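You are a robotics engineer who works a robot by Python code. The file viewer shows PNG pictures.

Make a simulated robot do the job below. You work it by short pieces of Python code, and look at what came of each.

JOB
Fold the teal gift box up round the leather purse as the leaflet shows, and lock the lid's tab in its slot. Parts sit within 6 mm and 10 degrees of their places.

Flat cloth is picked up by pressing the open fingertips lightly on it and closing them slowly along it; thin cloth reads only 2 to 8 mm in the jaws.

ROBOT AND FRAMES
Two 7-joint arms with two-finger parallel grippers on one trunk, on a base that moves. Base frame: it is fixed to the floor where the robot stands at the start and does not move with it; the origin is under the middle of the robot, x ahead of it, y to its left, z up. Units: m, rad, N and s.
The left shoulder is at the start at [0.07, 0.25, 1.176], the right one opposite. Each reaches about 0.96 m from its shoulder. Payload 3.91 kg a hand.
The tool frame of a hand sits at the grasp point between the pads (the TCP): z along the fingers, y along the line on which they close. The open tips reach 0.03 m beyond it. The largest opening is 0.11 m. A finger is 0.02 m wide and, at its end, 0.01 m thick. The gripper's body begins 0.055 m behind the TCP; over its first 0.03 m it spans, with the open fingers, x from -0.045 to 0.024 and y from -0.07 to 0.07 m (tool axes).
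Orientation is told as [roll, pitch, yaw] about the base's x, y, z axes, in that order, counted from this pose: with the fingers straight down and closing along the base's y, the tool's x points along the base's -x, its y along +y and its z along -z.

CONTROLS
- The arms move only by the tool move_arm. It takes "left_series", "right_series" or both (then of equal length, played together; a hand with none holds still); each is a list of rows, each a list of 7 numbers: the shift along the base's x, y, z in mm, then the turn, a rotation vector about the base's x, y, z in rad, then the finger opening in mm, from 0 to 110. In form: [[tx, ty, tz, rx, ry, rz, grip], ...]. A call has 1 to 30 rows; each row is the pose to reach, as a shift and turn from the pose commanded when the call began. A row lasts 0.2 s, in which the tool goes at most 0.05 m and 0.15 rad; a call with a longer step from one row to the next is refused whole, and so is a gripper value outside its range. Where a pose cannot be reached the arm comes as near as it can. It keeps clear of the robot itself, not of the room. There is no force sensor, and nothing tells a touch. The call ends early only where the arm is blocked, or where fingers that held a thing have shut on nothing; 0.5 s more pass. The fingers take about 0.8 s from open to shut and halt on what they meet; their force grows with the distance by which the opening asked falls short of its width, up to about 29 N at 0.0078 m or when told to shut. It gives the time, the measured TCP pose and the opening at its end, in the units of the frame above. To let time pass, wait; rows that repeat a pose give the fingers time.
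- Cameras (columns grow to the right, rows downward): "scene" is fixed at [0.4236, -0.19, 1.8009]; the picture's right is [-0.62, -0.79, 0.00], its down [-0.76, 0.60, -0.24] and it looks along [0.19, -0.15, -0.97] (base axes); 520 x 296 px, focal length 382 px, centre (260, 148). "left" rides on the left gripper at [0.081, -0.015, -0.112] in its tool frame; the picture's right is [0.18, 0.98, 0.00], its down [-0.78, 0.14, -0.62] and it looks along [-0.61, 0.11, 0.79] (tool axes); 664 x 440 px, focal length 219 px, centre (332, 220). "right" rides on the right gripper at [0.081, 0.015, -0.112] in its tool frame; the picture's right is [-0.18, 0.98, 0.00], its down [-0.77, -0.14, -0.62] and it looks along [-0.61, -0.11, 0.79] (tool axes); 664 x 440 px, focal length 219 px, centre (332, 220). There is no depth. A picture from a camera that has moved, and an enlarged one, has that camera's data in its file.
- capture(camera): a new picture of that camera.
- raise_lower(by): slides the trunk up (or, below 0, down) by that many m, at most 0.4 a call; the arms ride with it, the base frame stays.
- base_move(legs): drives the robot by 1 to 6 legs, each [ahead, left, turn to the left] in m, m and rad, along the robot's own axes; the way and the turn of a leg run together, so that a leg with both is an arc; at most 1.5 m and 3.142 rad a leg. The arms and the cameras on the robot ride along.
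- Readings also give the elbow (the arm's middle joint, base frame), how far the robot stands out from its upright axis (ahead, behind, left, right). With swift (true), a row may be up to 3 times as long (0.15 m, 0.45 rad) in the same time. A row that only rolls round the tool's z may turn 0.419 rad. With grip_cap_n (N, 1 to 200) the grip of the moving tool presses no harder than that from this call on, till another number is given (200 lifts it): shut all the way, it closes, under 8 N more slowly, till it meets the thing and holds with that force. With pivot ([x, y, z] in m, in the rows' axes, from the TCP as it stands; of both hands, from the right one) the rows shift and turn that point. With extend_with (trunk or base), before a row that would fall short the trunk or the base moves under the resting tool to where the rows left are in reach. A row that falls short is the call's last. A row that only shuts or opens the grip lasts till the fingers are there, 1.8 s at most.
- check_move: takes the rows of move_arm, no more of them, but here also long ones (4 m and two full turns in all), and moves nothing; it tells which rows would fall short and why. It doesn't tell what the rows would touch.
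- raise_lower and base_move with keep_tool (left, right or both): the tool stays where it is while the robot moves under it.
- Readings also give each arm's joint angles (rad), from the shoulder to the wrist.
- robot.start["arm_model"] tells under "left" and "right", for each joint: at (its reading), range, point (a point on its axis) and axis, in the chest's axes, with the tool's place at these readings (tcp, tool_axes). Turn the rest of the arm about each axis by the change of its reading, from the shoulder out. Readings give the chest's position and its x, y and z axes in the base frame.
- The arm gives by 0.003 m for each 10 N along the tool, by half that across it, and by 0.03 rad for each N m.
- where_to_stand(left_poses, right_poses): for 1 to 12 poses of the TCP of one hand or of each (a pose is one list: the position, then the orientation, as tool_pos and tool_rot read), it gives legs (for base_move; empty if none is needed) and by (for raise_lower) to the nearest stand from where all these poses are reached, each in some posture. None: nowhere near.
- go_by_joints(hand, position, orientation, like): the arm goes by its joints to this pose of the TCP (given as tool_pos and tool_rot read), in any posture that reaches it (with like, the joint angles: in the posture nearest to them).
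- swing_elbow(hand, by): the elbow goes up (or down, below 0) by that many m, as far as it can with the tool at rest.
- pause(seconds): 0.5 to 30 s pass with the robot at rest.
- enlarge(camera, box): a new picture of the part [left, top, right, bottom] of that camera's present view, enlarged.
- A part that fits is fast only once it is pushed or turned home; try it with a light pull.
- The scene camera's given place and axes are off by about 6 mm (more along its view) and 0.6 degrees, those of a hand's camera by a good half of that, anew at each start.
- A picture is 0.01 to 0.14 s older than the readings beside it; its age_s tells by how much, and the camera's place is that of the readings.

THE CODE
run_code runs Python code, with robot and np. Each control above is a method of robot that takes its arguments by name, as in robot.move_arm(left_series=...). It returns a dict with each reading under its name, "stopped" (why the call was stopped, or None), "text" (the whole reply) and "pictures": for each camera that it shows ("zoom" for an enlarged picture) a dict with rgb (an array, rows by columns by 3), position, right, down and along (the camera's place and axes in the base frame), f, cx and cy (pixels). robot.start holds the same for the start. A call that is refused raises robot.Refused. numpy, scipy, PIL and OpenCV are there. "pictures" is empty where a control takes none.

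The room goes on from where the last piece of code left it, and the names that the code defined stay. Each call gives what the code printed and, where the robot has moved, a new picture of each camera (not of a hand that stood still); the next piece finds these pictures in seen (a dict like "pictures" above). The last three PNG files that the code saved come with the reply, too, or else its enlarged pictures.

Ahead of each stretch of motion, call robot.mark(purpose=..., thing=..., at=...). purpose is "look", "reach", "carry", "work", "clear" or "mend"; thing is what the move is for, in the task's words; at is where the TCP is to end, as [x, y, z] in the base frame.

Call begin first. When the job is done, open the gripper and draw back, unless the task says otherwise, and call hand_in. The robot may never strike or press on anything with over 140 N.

Request:
begin()

```text
The code runs in /workdir/runs/start0.
time_s: 0.0
left_tool_pos: [0.5009, -0.0195, 1.1809]
left_tool_rot: [0.001, 0.001, 0.002]
left_opening: 0.1099
left_joint angles: [1.723, 0.239, -1.229, 1.693, -1.37, 1.922, -1.627]
left_elbow: [0.4573, 0.3278, 1.2406]
right_tool_pos: [0.4438, -0.458, 1.117]
right_tool_rot: [-0.002, 0.0, 0.002]
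right_opening: 0.1102
right_joint angles: [1.115, 1.368, -0.675, 2.023, -1.454, 2.009, -2.505]
right_elbow: [0.1602, -0.6396, 1.1496]
trunk travel left (down, up): [-0.611, 0.329]
robot x, y, heading: [-0.0013, -0.0011, -0.0]
stands out: [0.547, 0.29, 0.395, 0.72]
chest position: [0.0031, -0.0018, 1.1757]
chest axes: [[1.0, 0.0, -0.0034], [0.0, 1.0, 0.0017], [0.0034, -0.0017, 1.0]]
at 0 s; pictures: scene, right, left
```

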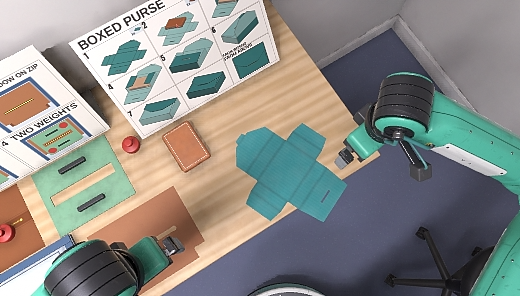

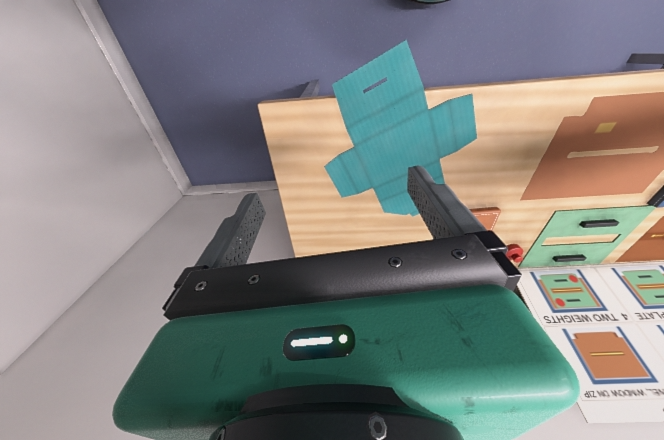

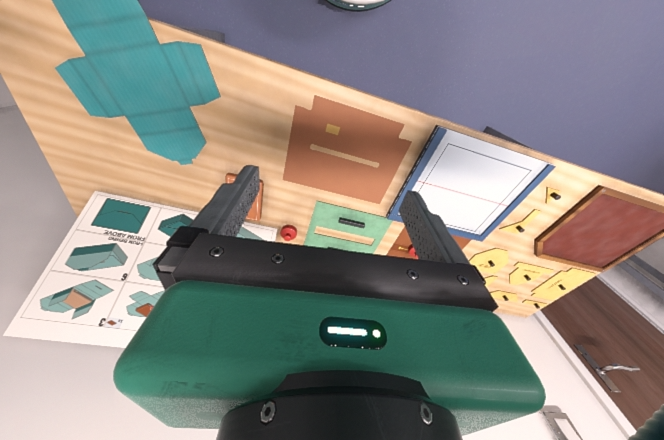

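```python
from PIL import Image
print(robot.start.keys())
def sv(p,name,scale=1):
    im=Image.fromarray(np.asarray(p['rgb']).astype(np.uint8))
    if scale!=1: im=im.resize((int(im.width*scale),int(im.height*scale)),Image.LANCZOS)
    im.save(name)
r=robot.enlarge(camera='scene',box=[60,0,290,140])
print(r['text']); print({k:(v if k!='rgb' else v.shape) for k,v in r['pictures']['zoom'].items()})
sv(r['pictures']['zoom'],'leaf.png')
r=robot.enlarge(camera='scene',box=[220,110,360,230]); zb=r['pictures']['zoom']
sv(zb,'blank.png')
print({k:(v if k!='rgb' else v.shape) for k,v in zb.items()})
```

```text
dict_keys(['stopped', 'text', 'time_s', 'left_tool_pos', 'left_tool_rot', 'left_opening', 'left_joint angles', 'left_elbow', 'right_tool_pos', 'right_tool_rot', 'right_opening', 'right_joint angles', 'right_elbow', 'trunk travel left (down, up)', 'robot x, y, heading', 'stands out', 'chest position', 'chest axes', 'pictures', 'arm_model'])
2.11 times; it has an f, cx and cy of its own
{'position': array([ 0.4236, -0.19  ,  1.8009]), 'right': array([-0.6151, -0.7884,  0.    ]), 'down': array([-0.7644,  0.5964, -0.2447]), 'along': array([ 0.1929, -0.1505, -0.9696]), 'f': 807.9, 'cx': 439.7, 'cy': 312.9, 'age_s': 0.08, 'rgb': (296, 520, 3)}
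{'position': array([ 0.4236, -0.19  ,  1.8009]), 'right': array([-0.6151, -0.7884,  0.    ]), 'down': array([-0.7644,  0.5964, -0.2447]), 'along': array([ 0.1929, -0.1505, -0.9696]), 'f': 942.5, 'cx': 186.0, 'cy': 93.7, 'age_s': 0.08, 'rgb': (296, 520, 3)}
at 0 s; pictures: leaf.png, blank.png
```

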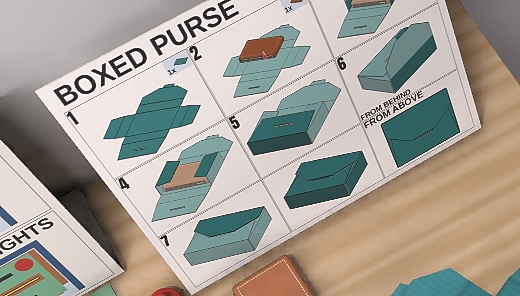

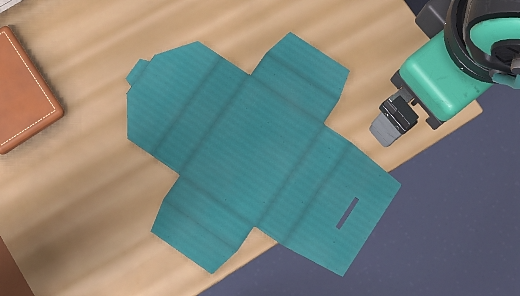

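```python
def zoom(cam,box):
    return robot.enlarge(camera=cam,box=box)['pictures']['zoom']
boxes=[[85,28,165,78],[140,0,220,50],[195,0,275,45],[100,58,180,108],[155,32,235,82],[205,5,285,55],[115,88,195,138],[170,62,250,112],[212,36,292,86]]
ims=[zoom('scene',b)['rgb'] for b in boxes]
for k in range(3):
    im=np.vstack(ims[3*k:3*k+3]); Image.fromarray(im).resize((780*1,int(im.shape[0]*1.5)),Image.LANCZOS).save(f'l{k}.png')
```

```text
at 0 s; pictures: l0.png, l1.png, l2.png
```

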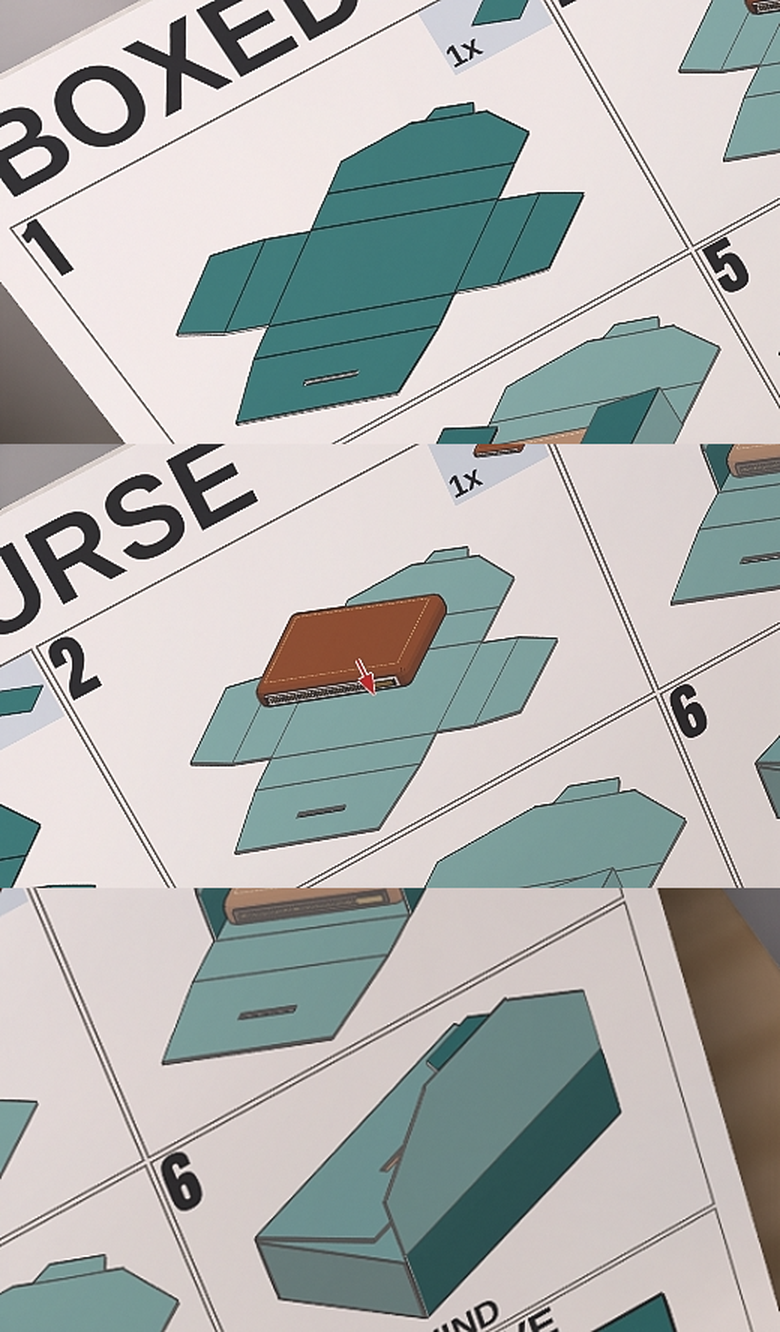

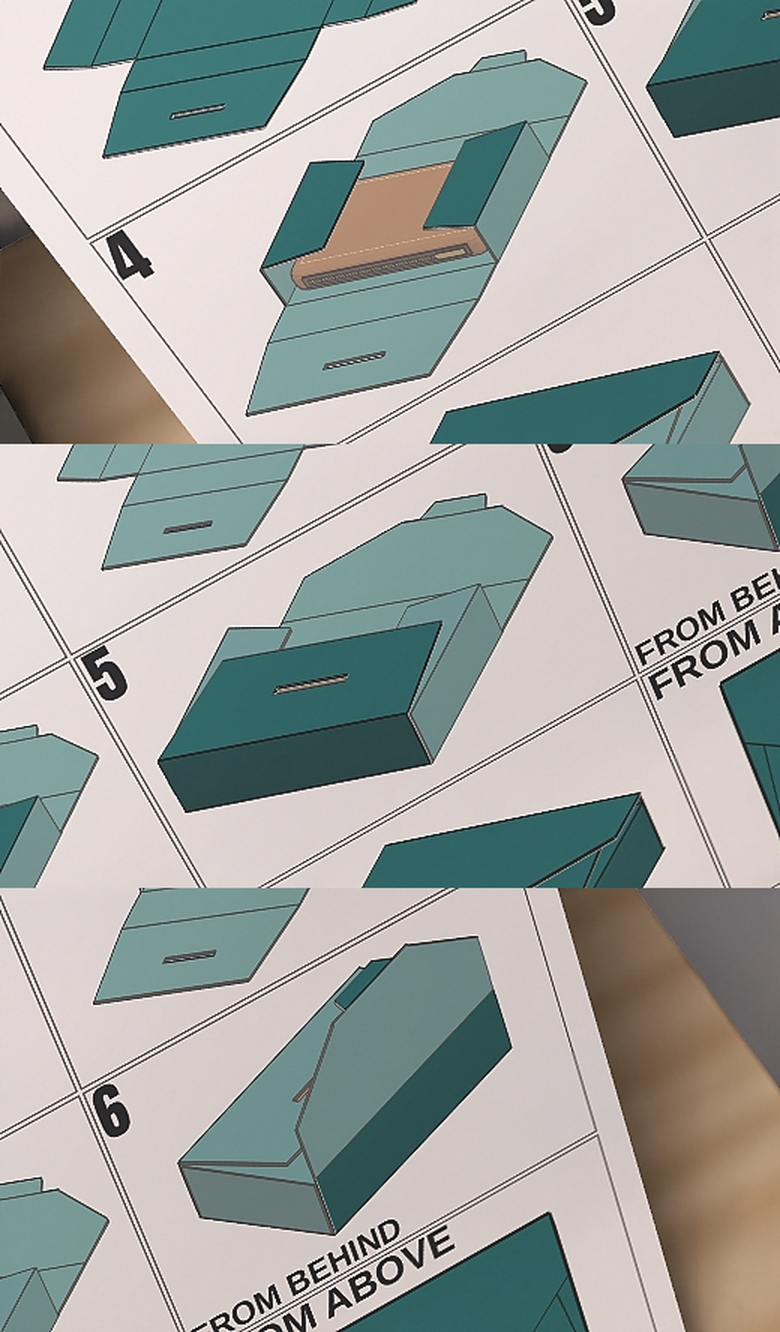

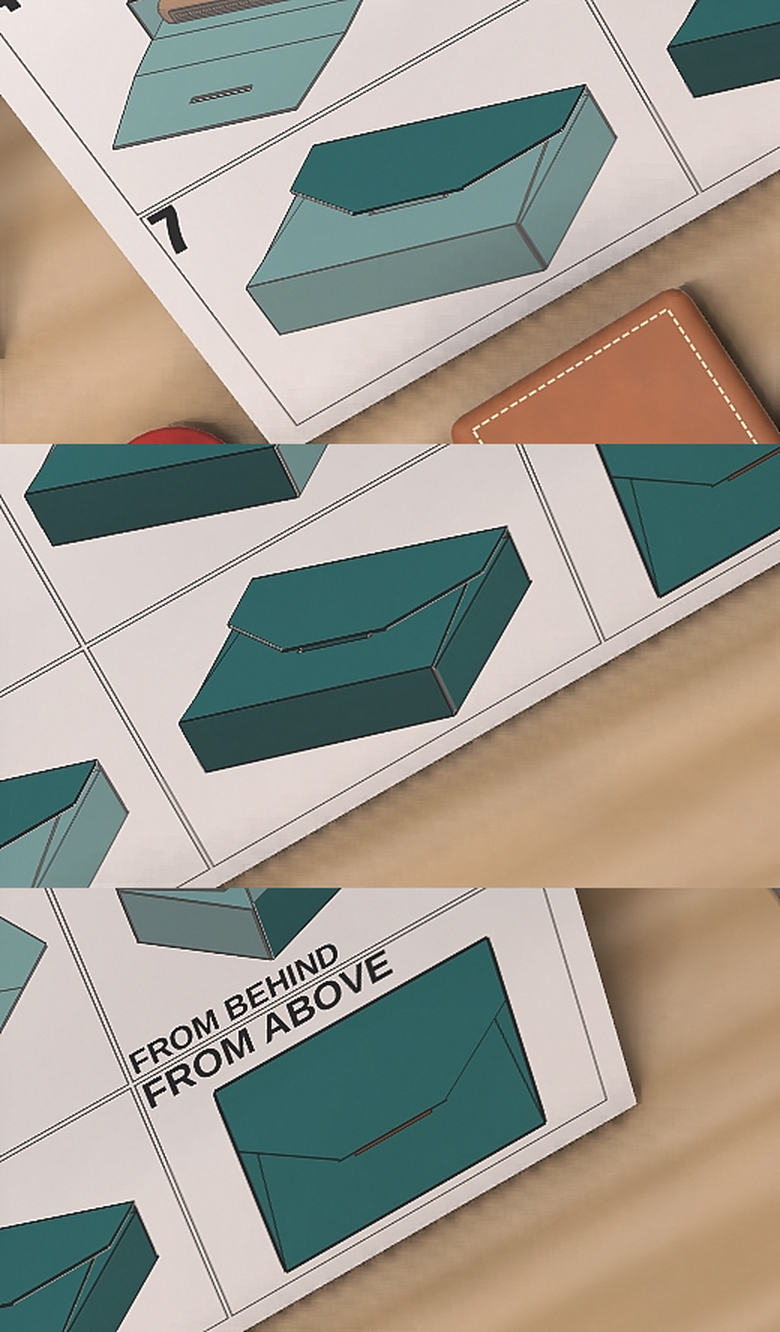

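```python
z=zoom('left',[0,180,200,360]); sv(z,'a.png',1.5)
z=zoom('scene',[150,110,230,180]); zp=z; sv(z,'b.png',2)
z=zoom('right',[300,20,510,230]); zr=z; sv(z,'c.png',1.7)
print(robot.start['arm_model'])
```

```text
{'left': {'at': [1.72281, 0.23876, -1.22871, 1.69332, -1.37043, 1.92231, -1.62647], 'range': [[-1.15192, 2.96706], [-0.40143, 2.56563], [-2.56563, 2.56563], [0.03491, 2.51327], [-2.86234, 2.86234], [-2.00713, 2.00713], [-3.00197, 3.00197]], 'point': [[0.0659, 0.1764, 0.0003], [0.0659, 0.252, 0.0001], [0.1811, 0.2804, 0.0181], [0.4533, 0.3284, 0.0675], [0.4786, 0.22, 0.1124], [0.4911, -0.0157, 0.1995], [0.4915, -0.0158, 0.1445]], 'axis': [[0.0, -1.0, 0.0017], [-0.1548, 0.0017, 0.9879], [-0.9599, -0.2368, -0.15], [0.2242, -0.3276, -0.9178], [-0.0496, 0.9368, -0.3464], [0.9984, 0.0556, 0.0072], [-0.0074, 0.0019, 1.0]], 'slides': [False, False, False, False, False, False, False], 'tcp': [0.4925, -0.0161, 0.0095], 'tool_axes': [[-1.0, 0.0, -0.0074], [0.0001, 1.0, -0.0019], [0.0074, -0.0019, -1.0]]}, 'right': {'at': [1.11457, 1.36921, -0.67632, 2.02214, -1.45386, 2.00905, -2.5042], 'range': [[-1.15192, 2.96706], [-0.40143, 2.56563], [-2.56563, 2.56563], [0.03491, 2.51327], [-2.86234, 2.86234], [-2.00713, 2.00713], [-3.00197, 3.00197]], 'point': [[0.0659, -0.1724, 0.0009], [0.0659, -0.248, 0.001], [0.0876, -0.3656, -0.0093], [0.1558, -0.6374, -0.0247], [0.2527, -0.5899, 0.0281], [0.435, -0.4539, 0.1355], [0.4353, -0.454, 0.0805]], 'axis': [[0.0, -1.0, 0.0017], [-0.4375, -0.0015, -0.8992], [0.1801, -0.9799, -0.0859], [-0.4133, -0.1546, 0.8974], [0.7247, 0.5408, 0.427], [-0.5958, 0.8031, -0.006], [0.0059, -0.0031, -1.0]], 'slides': [False, False, False, False, False, False, False], 'tcp': [0.4361, -0.4545, -0.0545], 'tool_axes': [[-1.0, -0.0009, -0.0059], [-0.0009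, 1.0, -0.0031], [0.0059, -0.0031, -1.0]]}}
at 0 s; pictures: a.png, b.png, c.png
```

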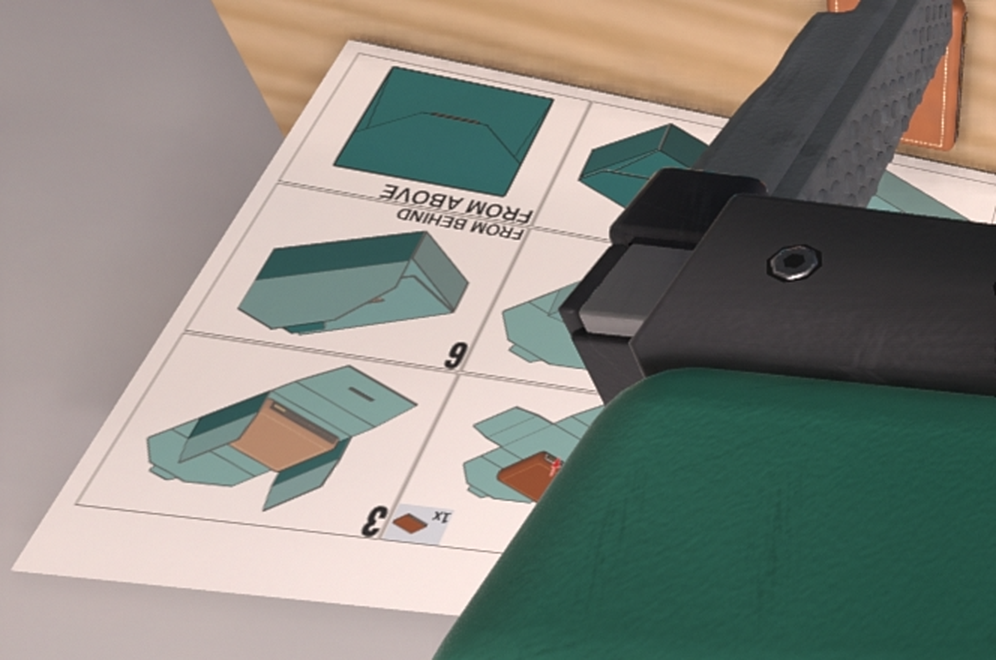

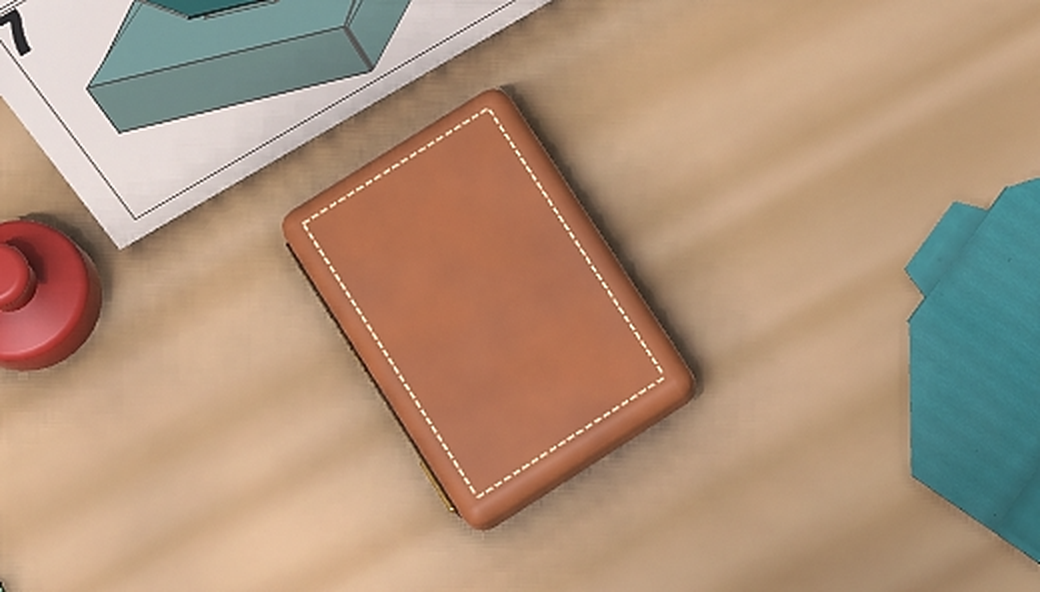

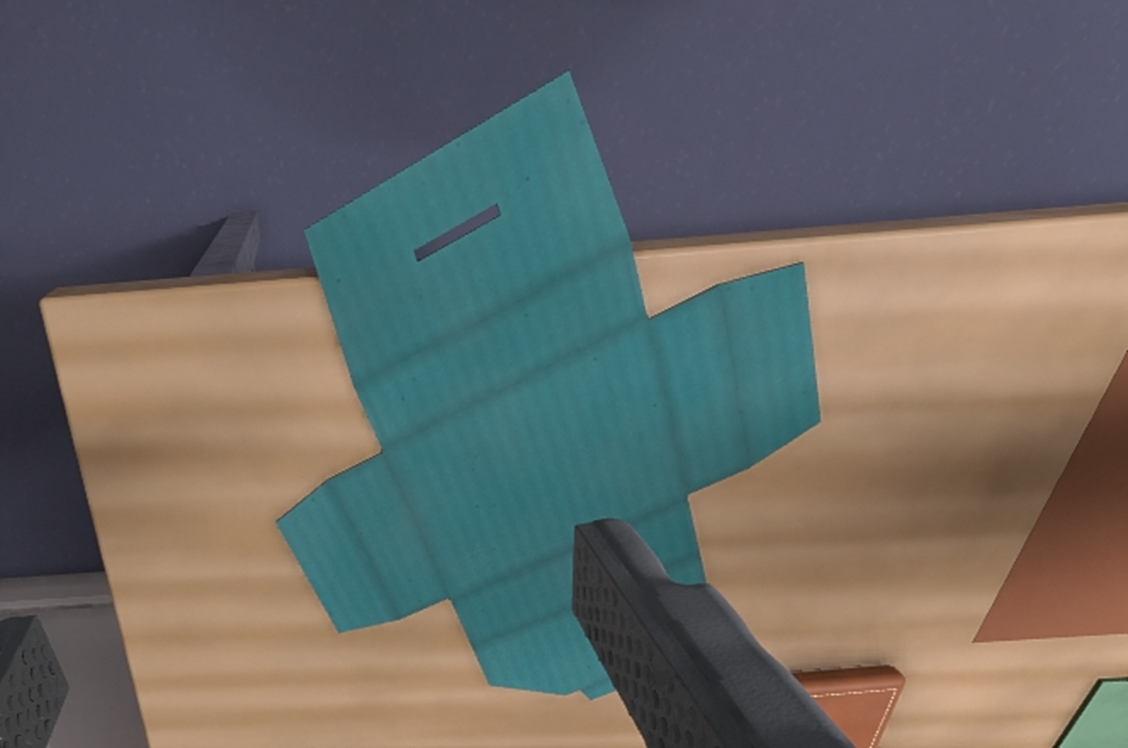

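```python
zl=zoom('left',[20,0,270,170]); sv(zl,'a.png',1.7)
sv(zb,'b.png',2.2)
z3=zoom('left',[30,270,120,330]); sv(z3,'c.png',1.5)
for z in (zl,zr): print({k:(v if k!='rgb' else v.shape) for k,v in z.items()})
```

```text
{'position': array([ 0.4195, -0.0352,  1.2928]), 'right': array([-0.178 ,  0.984 ,  0.0016]), 'down': array([0.7766, 0.1394, 0.6143]), 'along': array([ 0.6042,  0.1105, -0.7891]), 'f': 567.6, 'cx': 816.0, 'cy': 569.4, 'age_s': 0.044, 'rgb': (440, 664, 3)}
{'position': array([ 0.3634, -0.443 ,  1.2287]), 'right': array([ 0.1762,  0.9844, -0.0012]), 'down': array([ 0.777 , -0.1384,  0.6141]), 'along': array([ 0.6043, -0.1091, -0.7892]), 'f': 459.5, 'cx': 179.0, 'cy': 419.0, 'age_s': 0.021, 'rgb': (440, 664, 3)}
at 0 s; pictures: a.png, b.png, c.png
```

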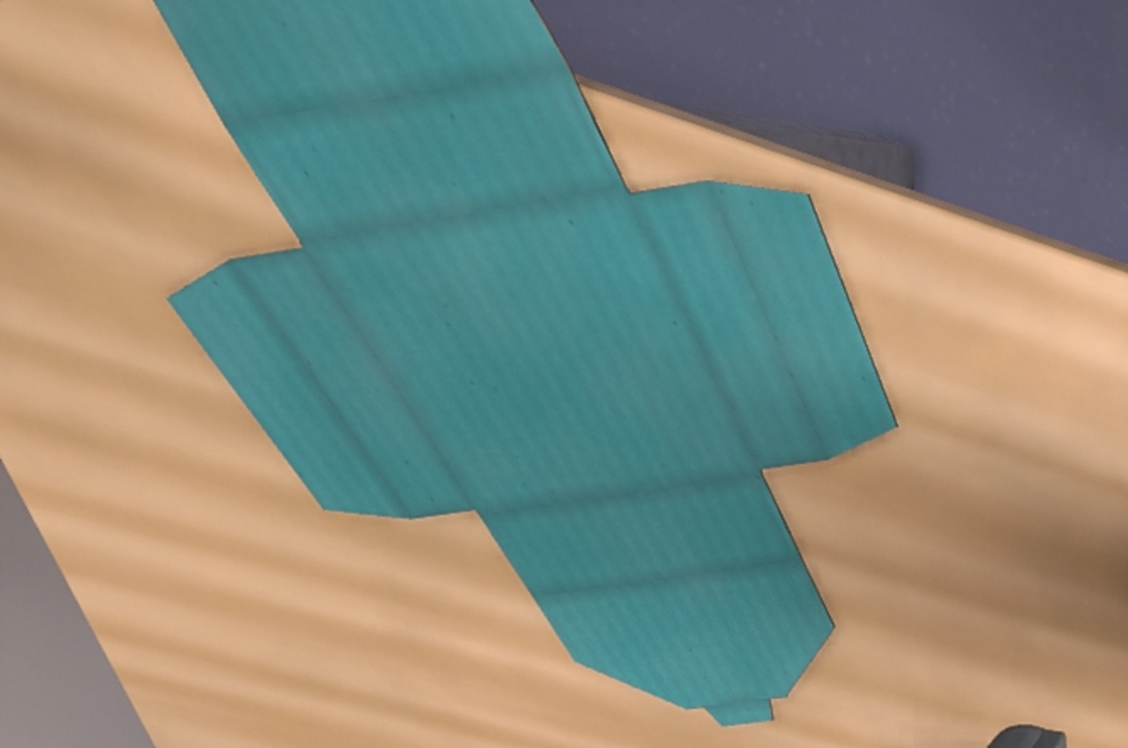

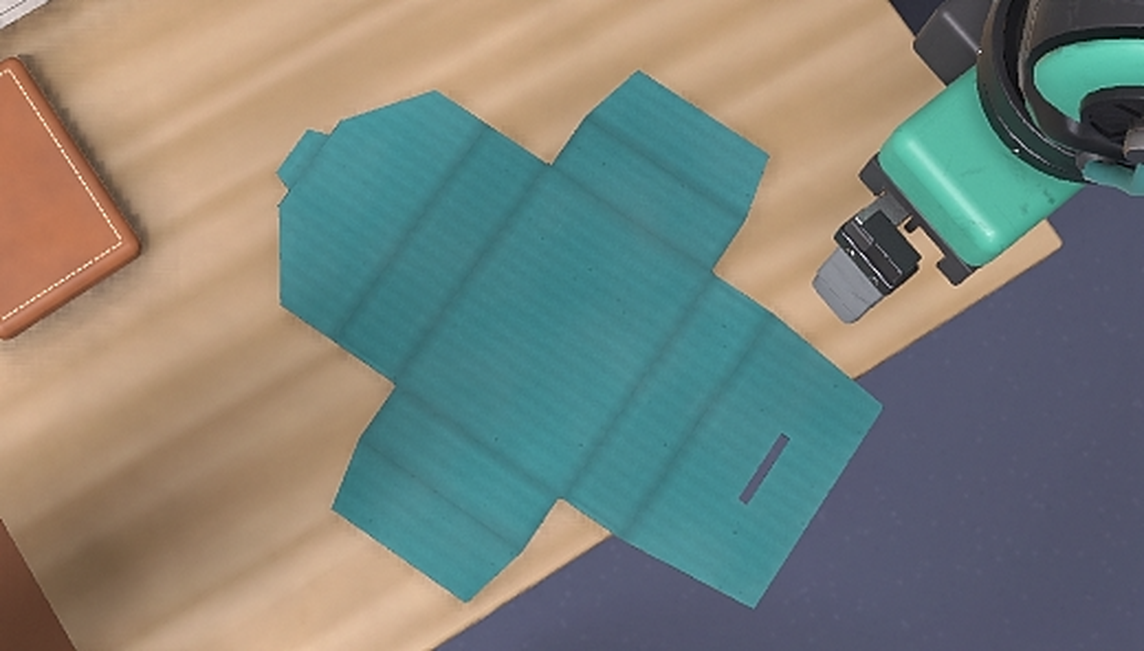

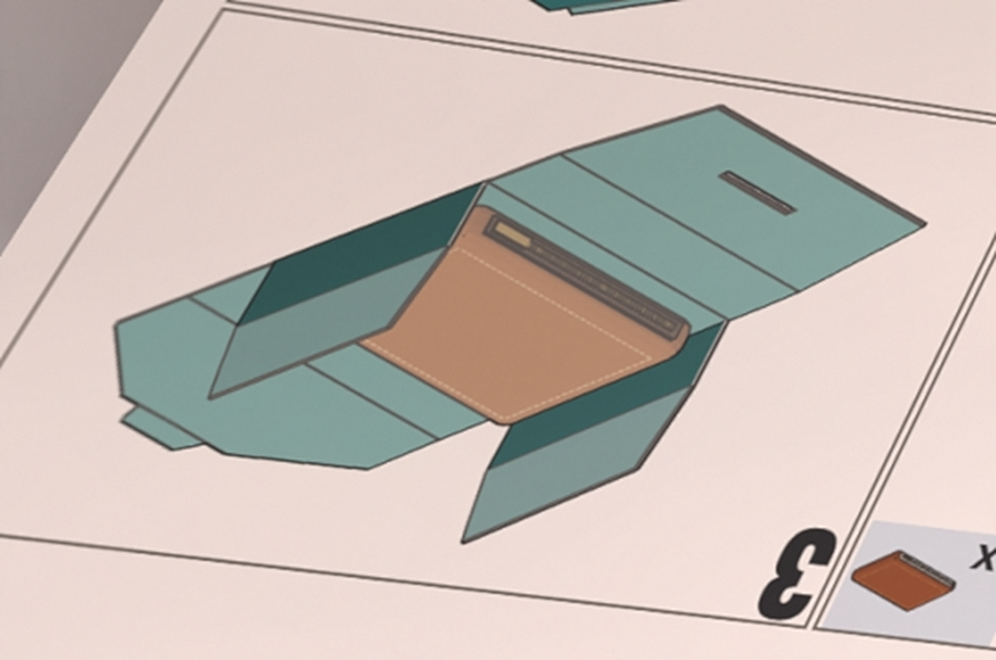

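```python
np.set_printoptions(precision=4,suppress=True,linewidth=160)
def ray(p,u,v,s=1):
    u=u/s; v=v/s
    d=np.array(p['along'])+np.array(p['right'])*(u-p['cx'])/p['f']+np.array(p['down'])*(v-p['cy'])/p['f']
    return np.array(p['position']),d/np.linalg.norm(d)
def tri(rs):
    A=np.zeros((3,3));b=np.zeros(3)
    for o,d in rs:
        M=np.eye(3)-np.outer(d,d);A+=M;b+=M@o
    x=np.linalg.solve(A,b)
    return x,[round(1000*np.linalg.norm(np.cross(x-o,d)),1) for o,d in rs]
def onz(r,z):
    o,d=r; return o+d*(z-o[2])/d[2]
def proj(p,X,s=1):
    d=np.array(X)-p['position']; w=d@p['along']
    return np.array([p['cx']+p['f']*(d@p['right'])/w,p['cy']+p['f']*(d@p['down'])/w])*s
# name: scene(2.2), left(1.7), right(1.7)
P={'baseFR':((714,272),(301,246),(381,451)),
'baseFL':((561,498),(631,193),(649,318)),
'baseBL':((394,385),(763,469),(688,495)),
'baseBR':((552,164),(476,511),(450,599)),
'RflapF':((770,155),(167,298),(276,520)),
'RflapB':((638,70),(324,509),(339,632)),
'RwallF':((749,215),(231,259),(328,479)),
'RwallB':((583,118),(409,519),(397,620)),
'LflapF':((467,603),(810,195),(803,262)),
'LflapB':((331,508),(897,426),(821,421)),
'LwallF':((522,551),(709,181),(720,284)),
'LwallB':((358,441),(829,459),(750,467)),
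'frontR':((883,406),None,(304,230)),
'frontL':((754,608),None,(570,71)),
'fwR':((772,312),(231,133),(356,386)),
'fwL':((620,540),(570,62),(629,238)),
'lidR':((434,90),(574,660),(489,685)),
'lidL':((280,303),(834,627),None),
'lidtR':((340,121),(688,709),(570,695)),
'lidtL':((279,206),(787,697),None),
'tabR':((309,129),(722,726),(590,700)),
'tabL':((276,174),(773,720),None),
'slot1':((783,433),None,(418,262)),
'slot2':((790,438),None,(414,250)),
'slot3':((747,504),None,(498,203)),
'slot4':((739,499),None,(501,216)),
'tablecorner':((1062,243),None,(41,302)),
}
X={}
for k,(a,b,c) in P.items():
    rs=[ray(zb,*a,2.2)]
    if b: rs.append(ray(zl,*b,1.7))
    if c: rs.append(ray(zr,*c,1.7))
    X[k],e=tri(rs); print(k,X[k],e)
```

```text
baseFR [ 0.5006 -0.4304  0.8459] [np.float64(1.4), np.float64(1.6), np.float64(1.9)]
baseFL [ 0.4625 -0.3062  0.8456] [np.float64(2.1), np.float64(2.0), np.float64(1.9)]
baseBL [ 0.5504 -0.2787  0.8451] [np.float64(1.3), np.float64(2.7), np.float64(2.3)]
baseBR [ 0.5884 -0.4026  0.8469] [np.float64(2.0), np.float64(2.6), np.float64(2.6)]
RflapF [ 0.5275 -0.4886  0.8456] [np.float64(1.2), np.float64(1.6), np.float64(1.6)]
RflapB [ 0.5993 -0.4659  0.8465] [np.float64(1.0), np.float64(2.3), np.float64(2.3)]
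RwallF [ 0.5107 -0.4598  0.8449] [np.float64(3.1), np.float64(2.6), np.float64(2.5)]
RwallB [ 0.5971 -0.4314  0.8464] [np.float64(0.7), np.float64(2.0), np.float64(2.7)]
LflapF [ 0.4517 -0.2429  0.8451] [np.float64(2.0), np.float64(2.0), np.float64(1.9)]
LflapB [ 0.5231 -0.2208  0.8462] [np.float64(1.4), np.float64(2.3), np.float64(1.9)]
LwallF [ 0.4542 -0.2772  0.8461] [np.float64(1.8), np.float64(2.0), np.float64(1.7)]
LwallB [ 0.5405 -0.25    0.8459] [np.float64(0.9), np.float64(1.9), np.float64(2.2)]
frontR [ 0.4033 -0.4507  0.8533] [np.float64(0.1), np.float64(0.1)]
frontL [ 0.3705 -0.3446  0.8541] [np.float64(0.5), np.float64(0.5)]
fwR [ 0.4692 -0.439   0.8453] [np.float64(2.0), np.float64(1.2), np.float64(1.5)]
fwL [ 0.43   -0.3165  0.8442] [np.float64(1.3), np.float64(2.2), np.float64(1.5)]
lidR [ 0.6515 -0.3825  0.8467] [np.float64(0.5), np.float64(2.9), np.float64(2.7)]
lidL [ 0.6152 -0.2624  0.8374] [np.float64(0.5), np.float64(0.5)]
lidtR [ 0.6666 -0.3356  0.8484] [np.float64(1.9), np.float64(3.0), np.float64(2.5)]
lidtL [ 0.6535 -0.2901  0.8391] [np.float64(0.2), np.float64(0.2)]
tabR [ 0.6735 -0.3225  0.8467] [np.float64(1.3), np.float64(2.8), np.float64(2.8)]
tabL [ 0.6666 -0.2985  0.8405] [np.float64(0.1), np.float64(0.1)]
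slot1 [ 0.4224 -0.4057  0.8563] [np.float64(0.3), np.float64(0.3)]
slot2 [ 0.4183 -0.407   0.8546] [np.float64(0.0), np.float64(0.0)]
slot3 [ 0.4077 -0.3721  0.8545] [np.float64(0.2), np.float64(0.2)]
slot4 [ 0.412  -0.3709  0.8544] [np.float64(0.6), np.float64(0.6)]
tablecorner [ 0.4096 -0.5674  0.8537] [np.float64(0.1), np.float64(0.1)]
at 0 s; pictures: none, as the robot has not moved
```

```python
Z0=0.846
for nm,idx,pz,s in (('scene',0,zb,2.2),('left',1,zl,1.7),('right',2,zr,1.7)):
    Y={k:onz(ray(pz,*v[idx],s),Z0) for k,v in P.items() if v[idx]}
    C=(Y['baseFR']+Y['baseFL']+Y['baseBR']+Y['baseBL'])/4
    ev=(Y['baseFL']+Y['baseBL']-Y['baseFR']-Y['baseBR']); ev/=np.linalg.norm(ev); eu=np.array([ev[1],-ev[0],0])
    print(nm,C,np.degrees(np.arctan2(eu[1],eu[0])))
    print({k:(round(1000*float((y-C)@eu),1),round(1000*float((y-C)@ev),1)) for k,y in Y.items()})
for z in (0.846,0.866):
  print([onz(ray(zp,*a,2),z) for a in [(489,108),(303,223),(478,497),(664,378)]])
print([onz(ray(zb,*a,2.2),Z0) for a in [(1062,243),(857,377),(610,535),(432,650),(890,0)]])
zp2=zoom('right',[455,195,525,245]); sv(zp2,'a.png',1.5)
zp3=zoom('left',[205,160,305,230]); sv(zp3,'b.png',1.5)
z=zoom('scene',[232,120,292,160]); sv(z,'c.png',2)
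```

```text
scene [ 0.5251 -0.3561  0.846 ] 16.965700324195556
{'baseFR': (-46.0, -65.0), 'baseFL': (-46.4, 64.3), 'baseBL': (46.4, 65.6), 'baseBR': (46.0, -64.8), 'RflapF': (-36.7, -128.4), 'RflapB': (38.4, -127.7), 'RwallF': (-44.5, -97.8), 'RwallB': (46.7, -92.3), 'LflapF': (-38.1, 128.0), 'LflapB': (37.3, 128.6), 'LwallF': (-45.3, 94.5), 'LwallB': (45.0, 96.4), 'frontR': (-144.8, -56.7), 'frontL': (-145.7, 55.2), 'fwR': (-78.7, -64.5), 'fwL': (-79.1, 64.6), 'lidR': (113.3, -62.8), 'lidL': (112.6, 64.5), 'lidtR': (141.3, -24.1), 'lidtL': (140.5, 26.8), 'tabR': (151.1, -12.3), 'tabL': (151.0, 14.9), 'slot1': (-113.6, -19.5), 'slot2': (-117.5, -19.4), 'slot3': (-117.7, 17.6), 'slot4': (-113.5, 17.8), 'tablecorner': (-173.0, -171.3)}
left [ 0.5237 -0.3525  0.846 ] 17.20004066147062
{'baseFR': (-45.8, -65.6), 'baseFL': (-45.4, 64.7), 'baseBL': (45.4, 65.6), 'baseBR': (45.8, -64.6), 'RflapF': (-37.6, -128.9), 'RflapB': (37.2, -128.5), 'RwallF': (-45.4, -94.6), 'RwallB': (45.3, -95.4), 'LflapF': (-37.0, 128.5), 'LflapB': (37.0, 128.0), 'LwallF': (-45.1, 94.4), 'LwallB': (45.1, 94.7), 'fwR': (-77.6, -64.4), 'fwL': (-80.2, 64.9), 'lidR': (111.1, -64.1), 'lidL': (111.3, 64.1), 'lidtR': (140.2, -24.6), 'lidtL': (140.3, 26.0), 'tabR': (150.5, -13.0), 'tabL': (150.6, 13.4)}
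right [ 0.5278 -0.3539  0.846 ] 17.397307046307567
{'baseFR': (-46.8, -65.0), 'baseFL': (-46.1, 65.2), 'baseBL': (46.1, 64.6), 'baseBR': (46.8, -64.8), 'RflapF': (-39.1, -128.3), 'RflapB': (37.7, -129.2), 'RwallF': (-46.2, -94.5), 'RwallB': (45.7, -96.4), 'LflapF': (-37.7, 128.5), 'LflapB': (37.7, 128.5), 'LwallF': (-45.5, 95.6), 'LwallB': (45.5, 94.8), 'frontR': (-147.0, -55.5), 'frontL': (-146.1, 57.6), 'fwR': (-80.2, -62.9), 'fwL': (-81.1, 64.6), 'lidR': (113.3, -65.3), 'lidtR': (143.3, -24.0), 'tabR': (152.7, -14.2), 'slot1': (-114.0, -17.6), 'slot2': (-118.9, -17.4), 'slot3': (-118.5, 19.7), 'slot4': (-113.5, 19.3), 'tablecorner': (-176.5, -170.9)}
[array([ 0.7861, -0.2279,  0.846 ]), array([ 0.791 , -0.1615,  0.846 ]), array([ 0.6879, -0.1544,  0.846 ]), array([ 0.6832, -0.2202,  0.846 ])]
[array([ 0.7785, -0.2271,  0.866 ]), array([ 0.7833, -0.1621,  0.866 ]), array([ 0.6824, -0.1552,  0.866 ]), array([ 0.6778, -0.2195,  0.866 ])]
[array([ 0.4095, -0.5705,  0.846 ]), array([ 0.4208, -0.4521,  0.846 ]), array([ 0.4351, -0.3152,  0.846 ]), array([ 0.4446, -0.2194,  0.846 ]), array([ 0.5512, -0.5866,  0.846 ])]
at 0 s; pictures: a.png, b.png, c.png
```

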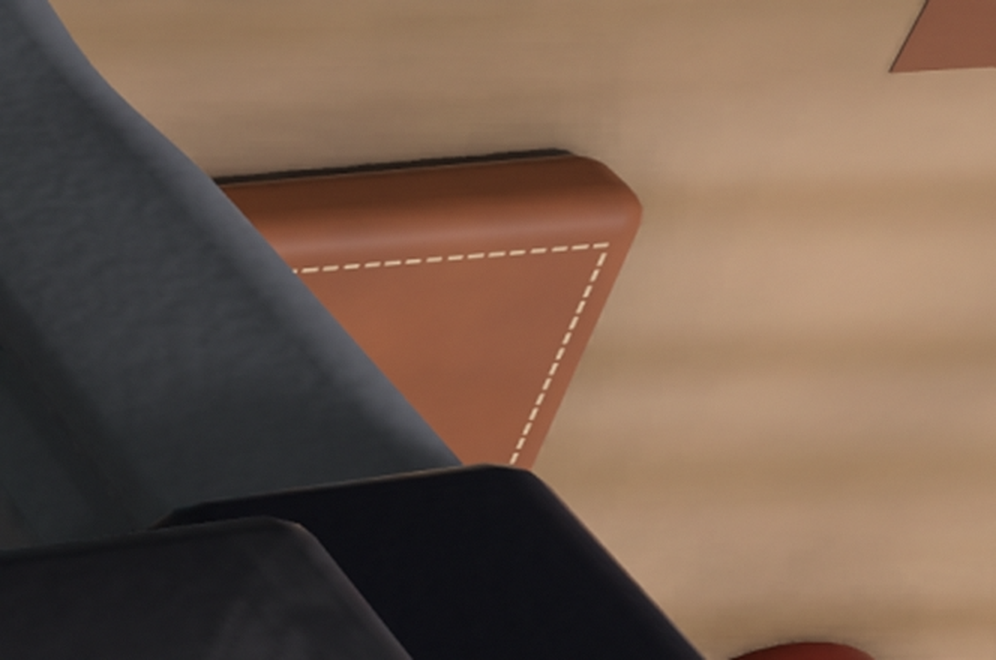

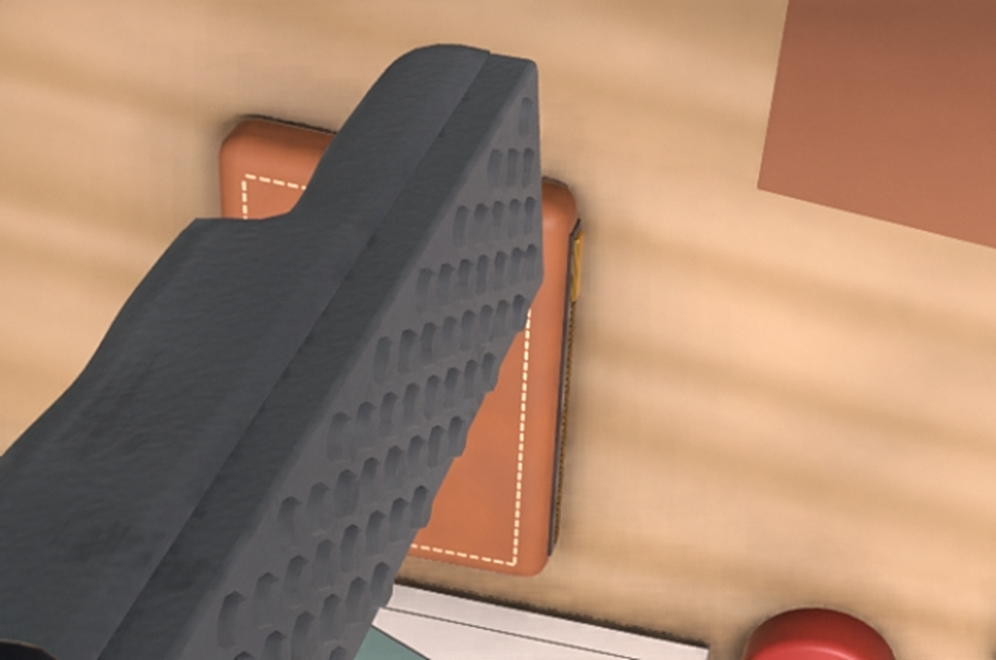

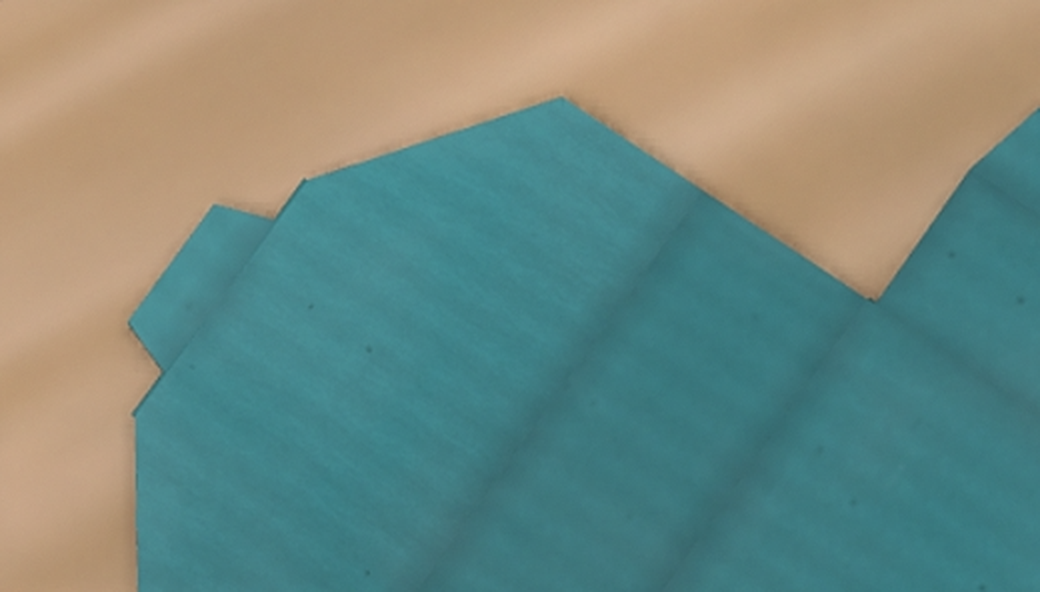

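```python
zc=zoom('scene',[230,140,520,296]); sv(zc,'a.png',2)
z=zoom('right',[445,85,485,115]); zt=z; sv(z,'b.png',1.5)
z=zoom('left',[190,35,230,105]); sv(z,'c.png',1.5)
S0=robot.start['pictures']
# purse stitch corner near-left, far-left, near-right
print(tri([ray(zp,478,497,2),ray(zp2,607,244,1.5)]))
print(tri([ray(zp,303,223,2),ray(zp3,515,564,1.5)]))
print(tri([ray(zp,664,378,2),ray(zp3,244,176,1.5)]))
# leaflet corners
print(tri([ray(S0['scene'],280,61),ray(S0['left'],96,191)]))
print(onz(ray(S0['scene'],142,139),0.846))
print(onz(ray(S0['scene'],398,18),0.0),onz(ray(S0['scene'],470,110),0.0))
```

```text
(array([ 0.6827, -0.1556,  0.8669]), [np.float64(0.7), np.float64(0.7)])
(array([ 0.788 , -0.1614,  0.8543]), [np.float64(0.4), np.float64(0.4)])
(array([ 0.6807, -0.2196,  0.8561]), [np.float64(0.3), np.float64(0.3)])
(array([ 0.7747, -0.5323,  0.8447]), [np.float64(0.9), np.float64(0.9)])
[ 0.8207 -0.1118  0.846 ]
[ 0.8926 -1.4866  0.    ] [ 0.2919 -1.4152  0.    ]
at 0 s; pictures: a.png, b.png, c.png
```

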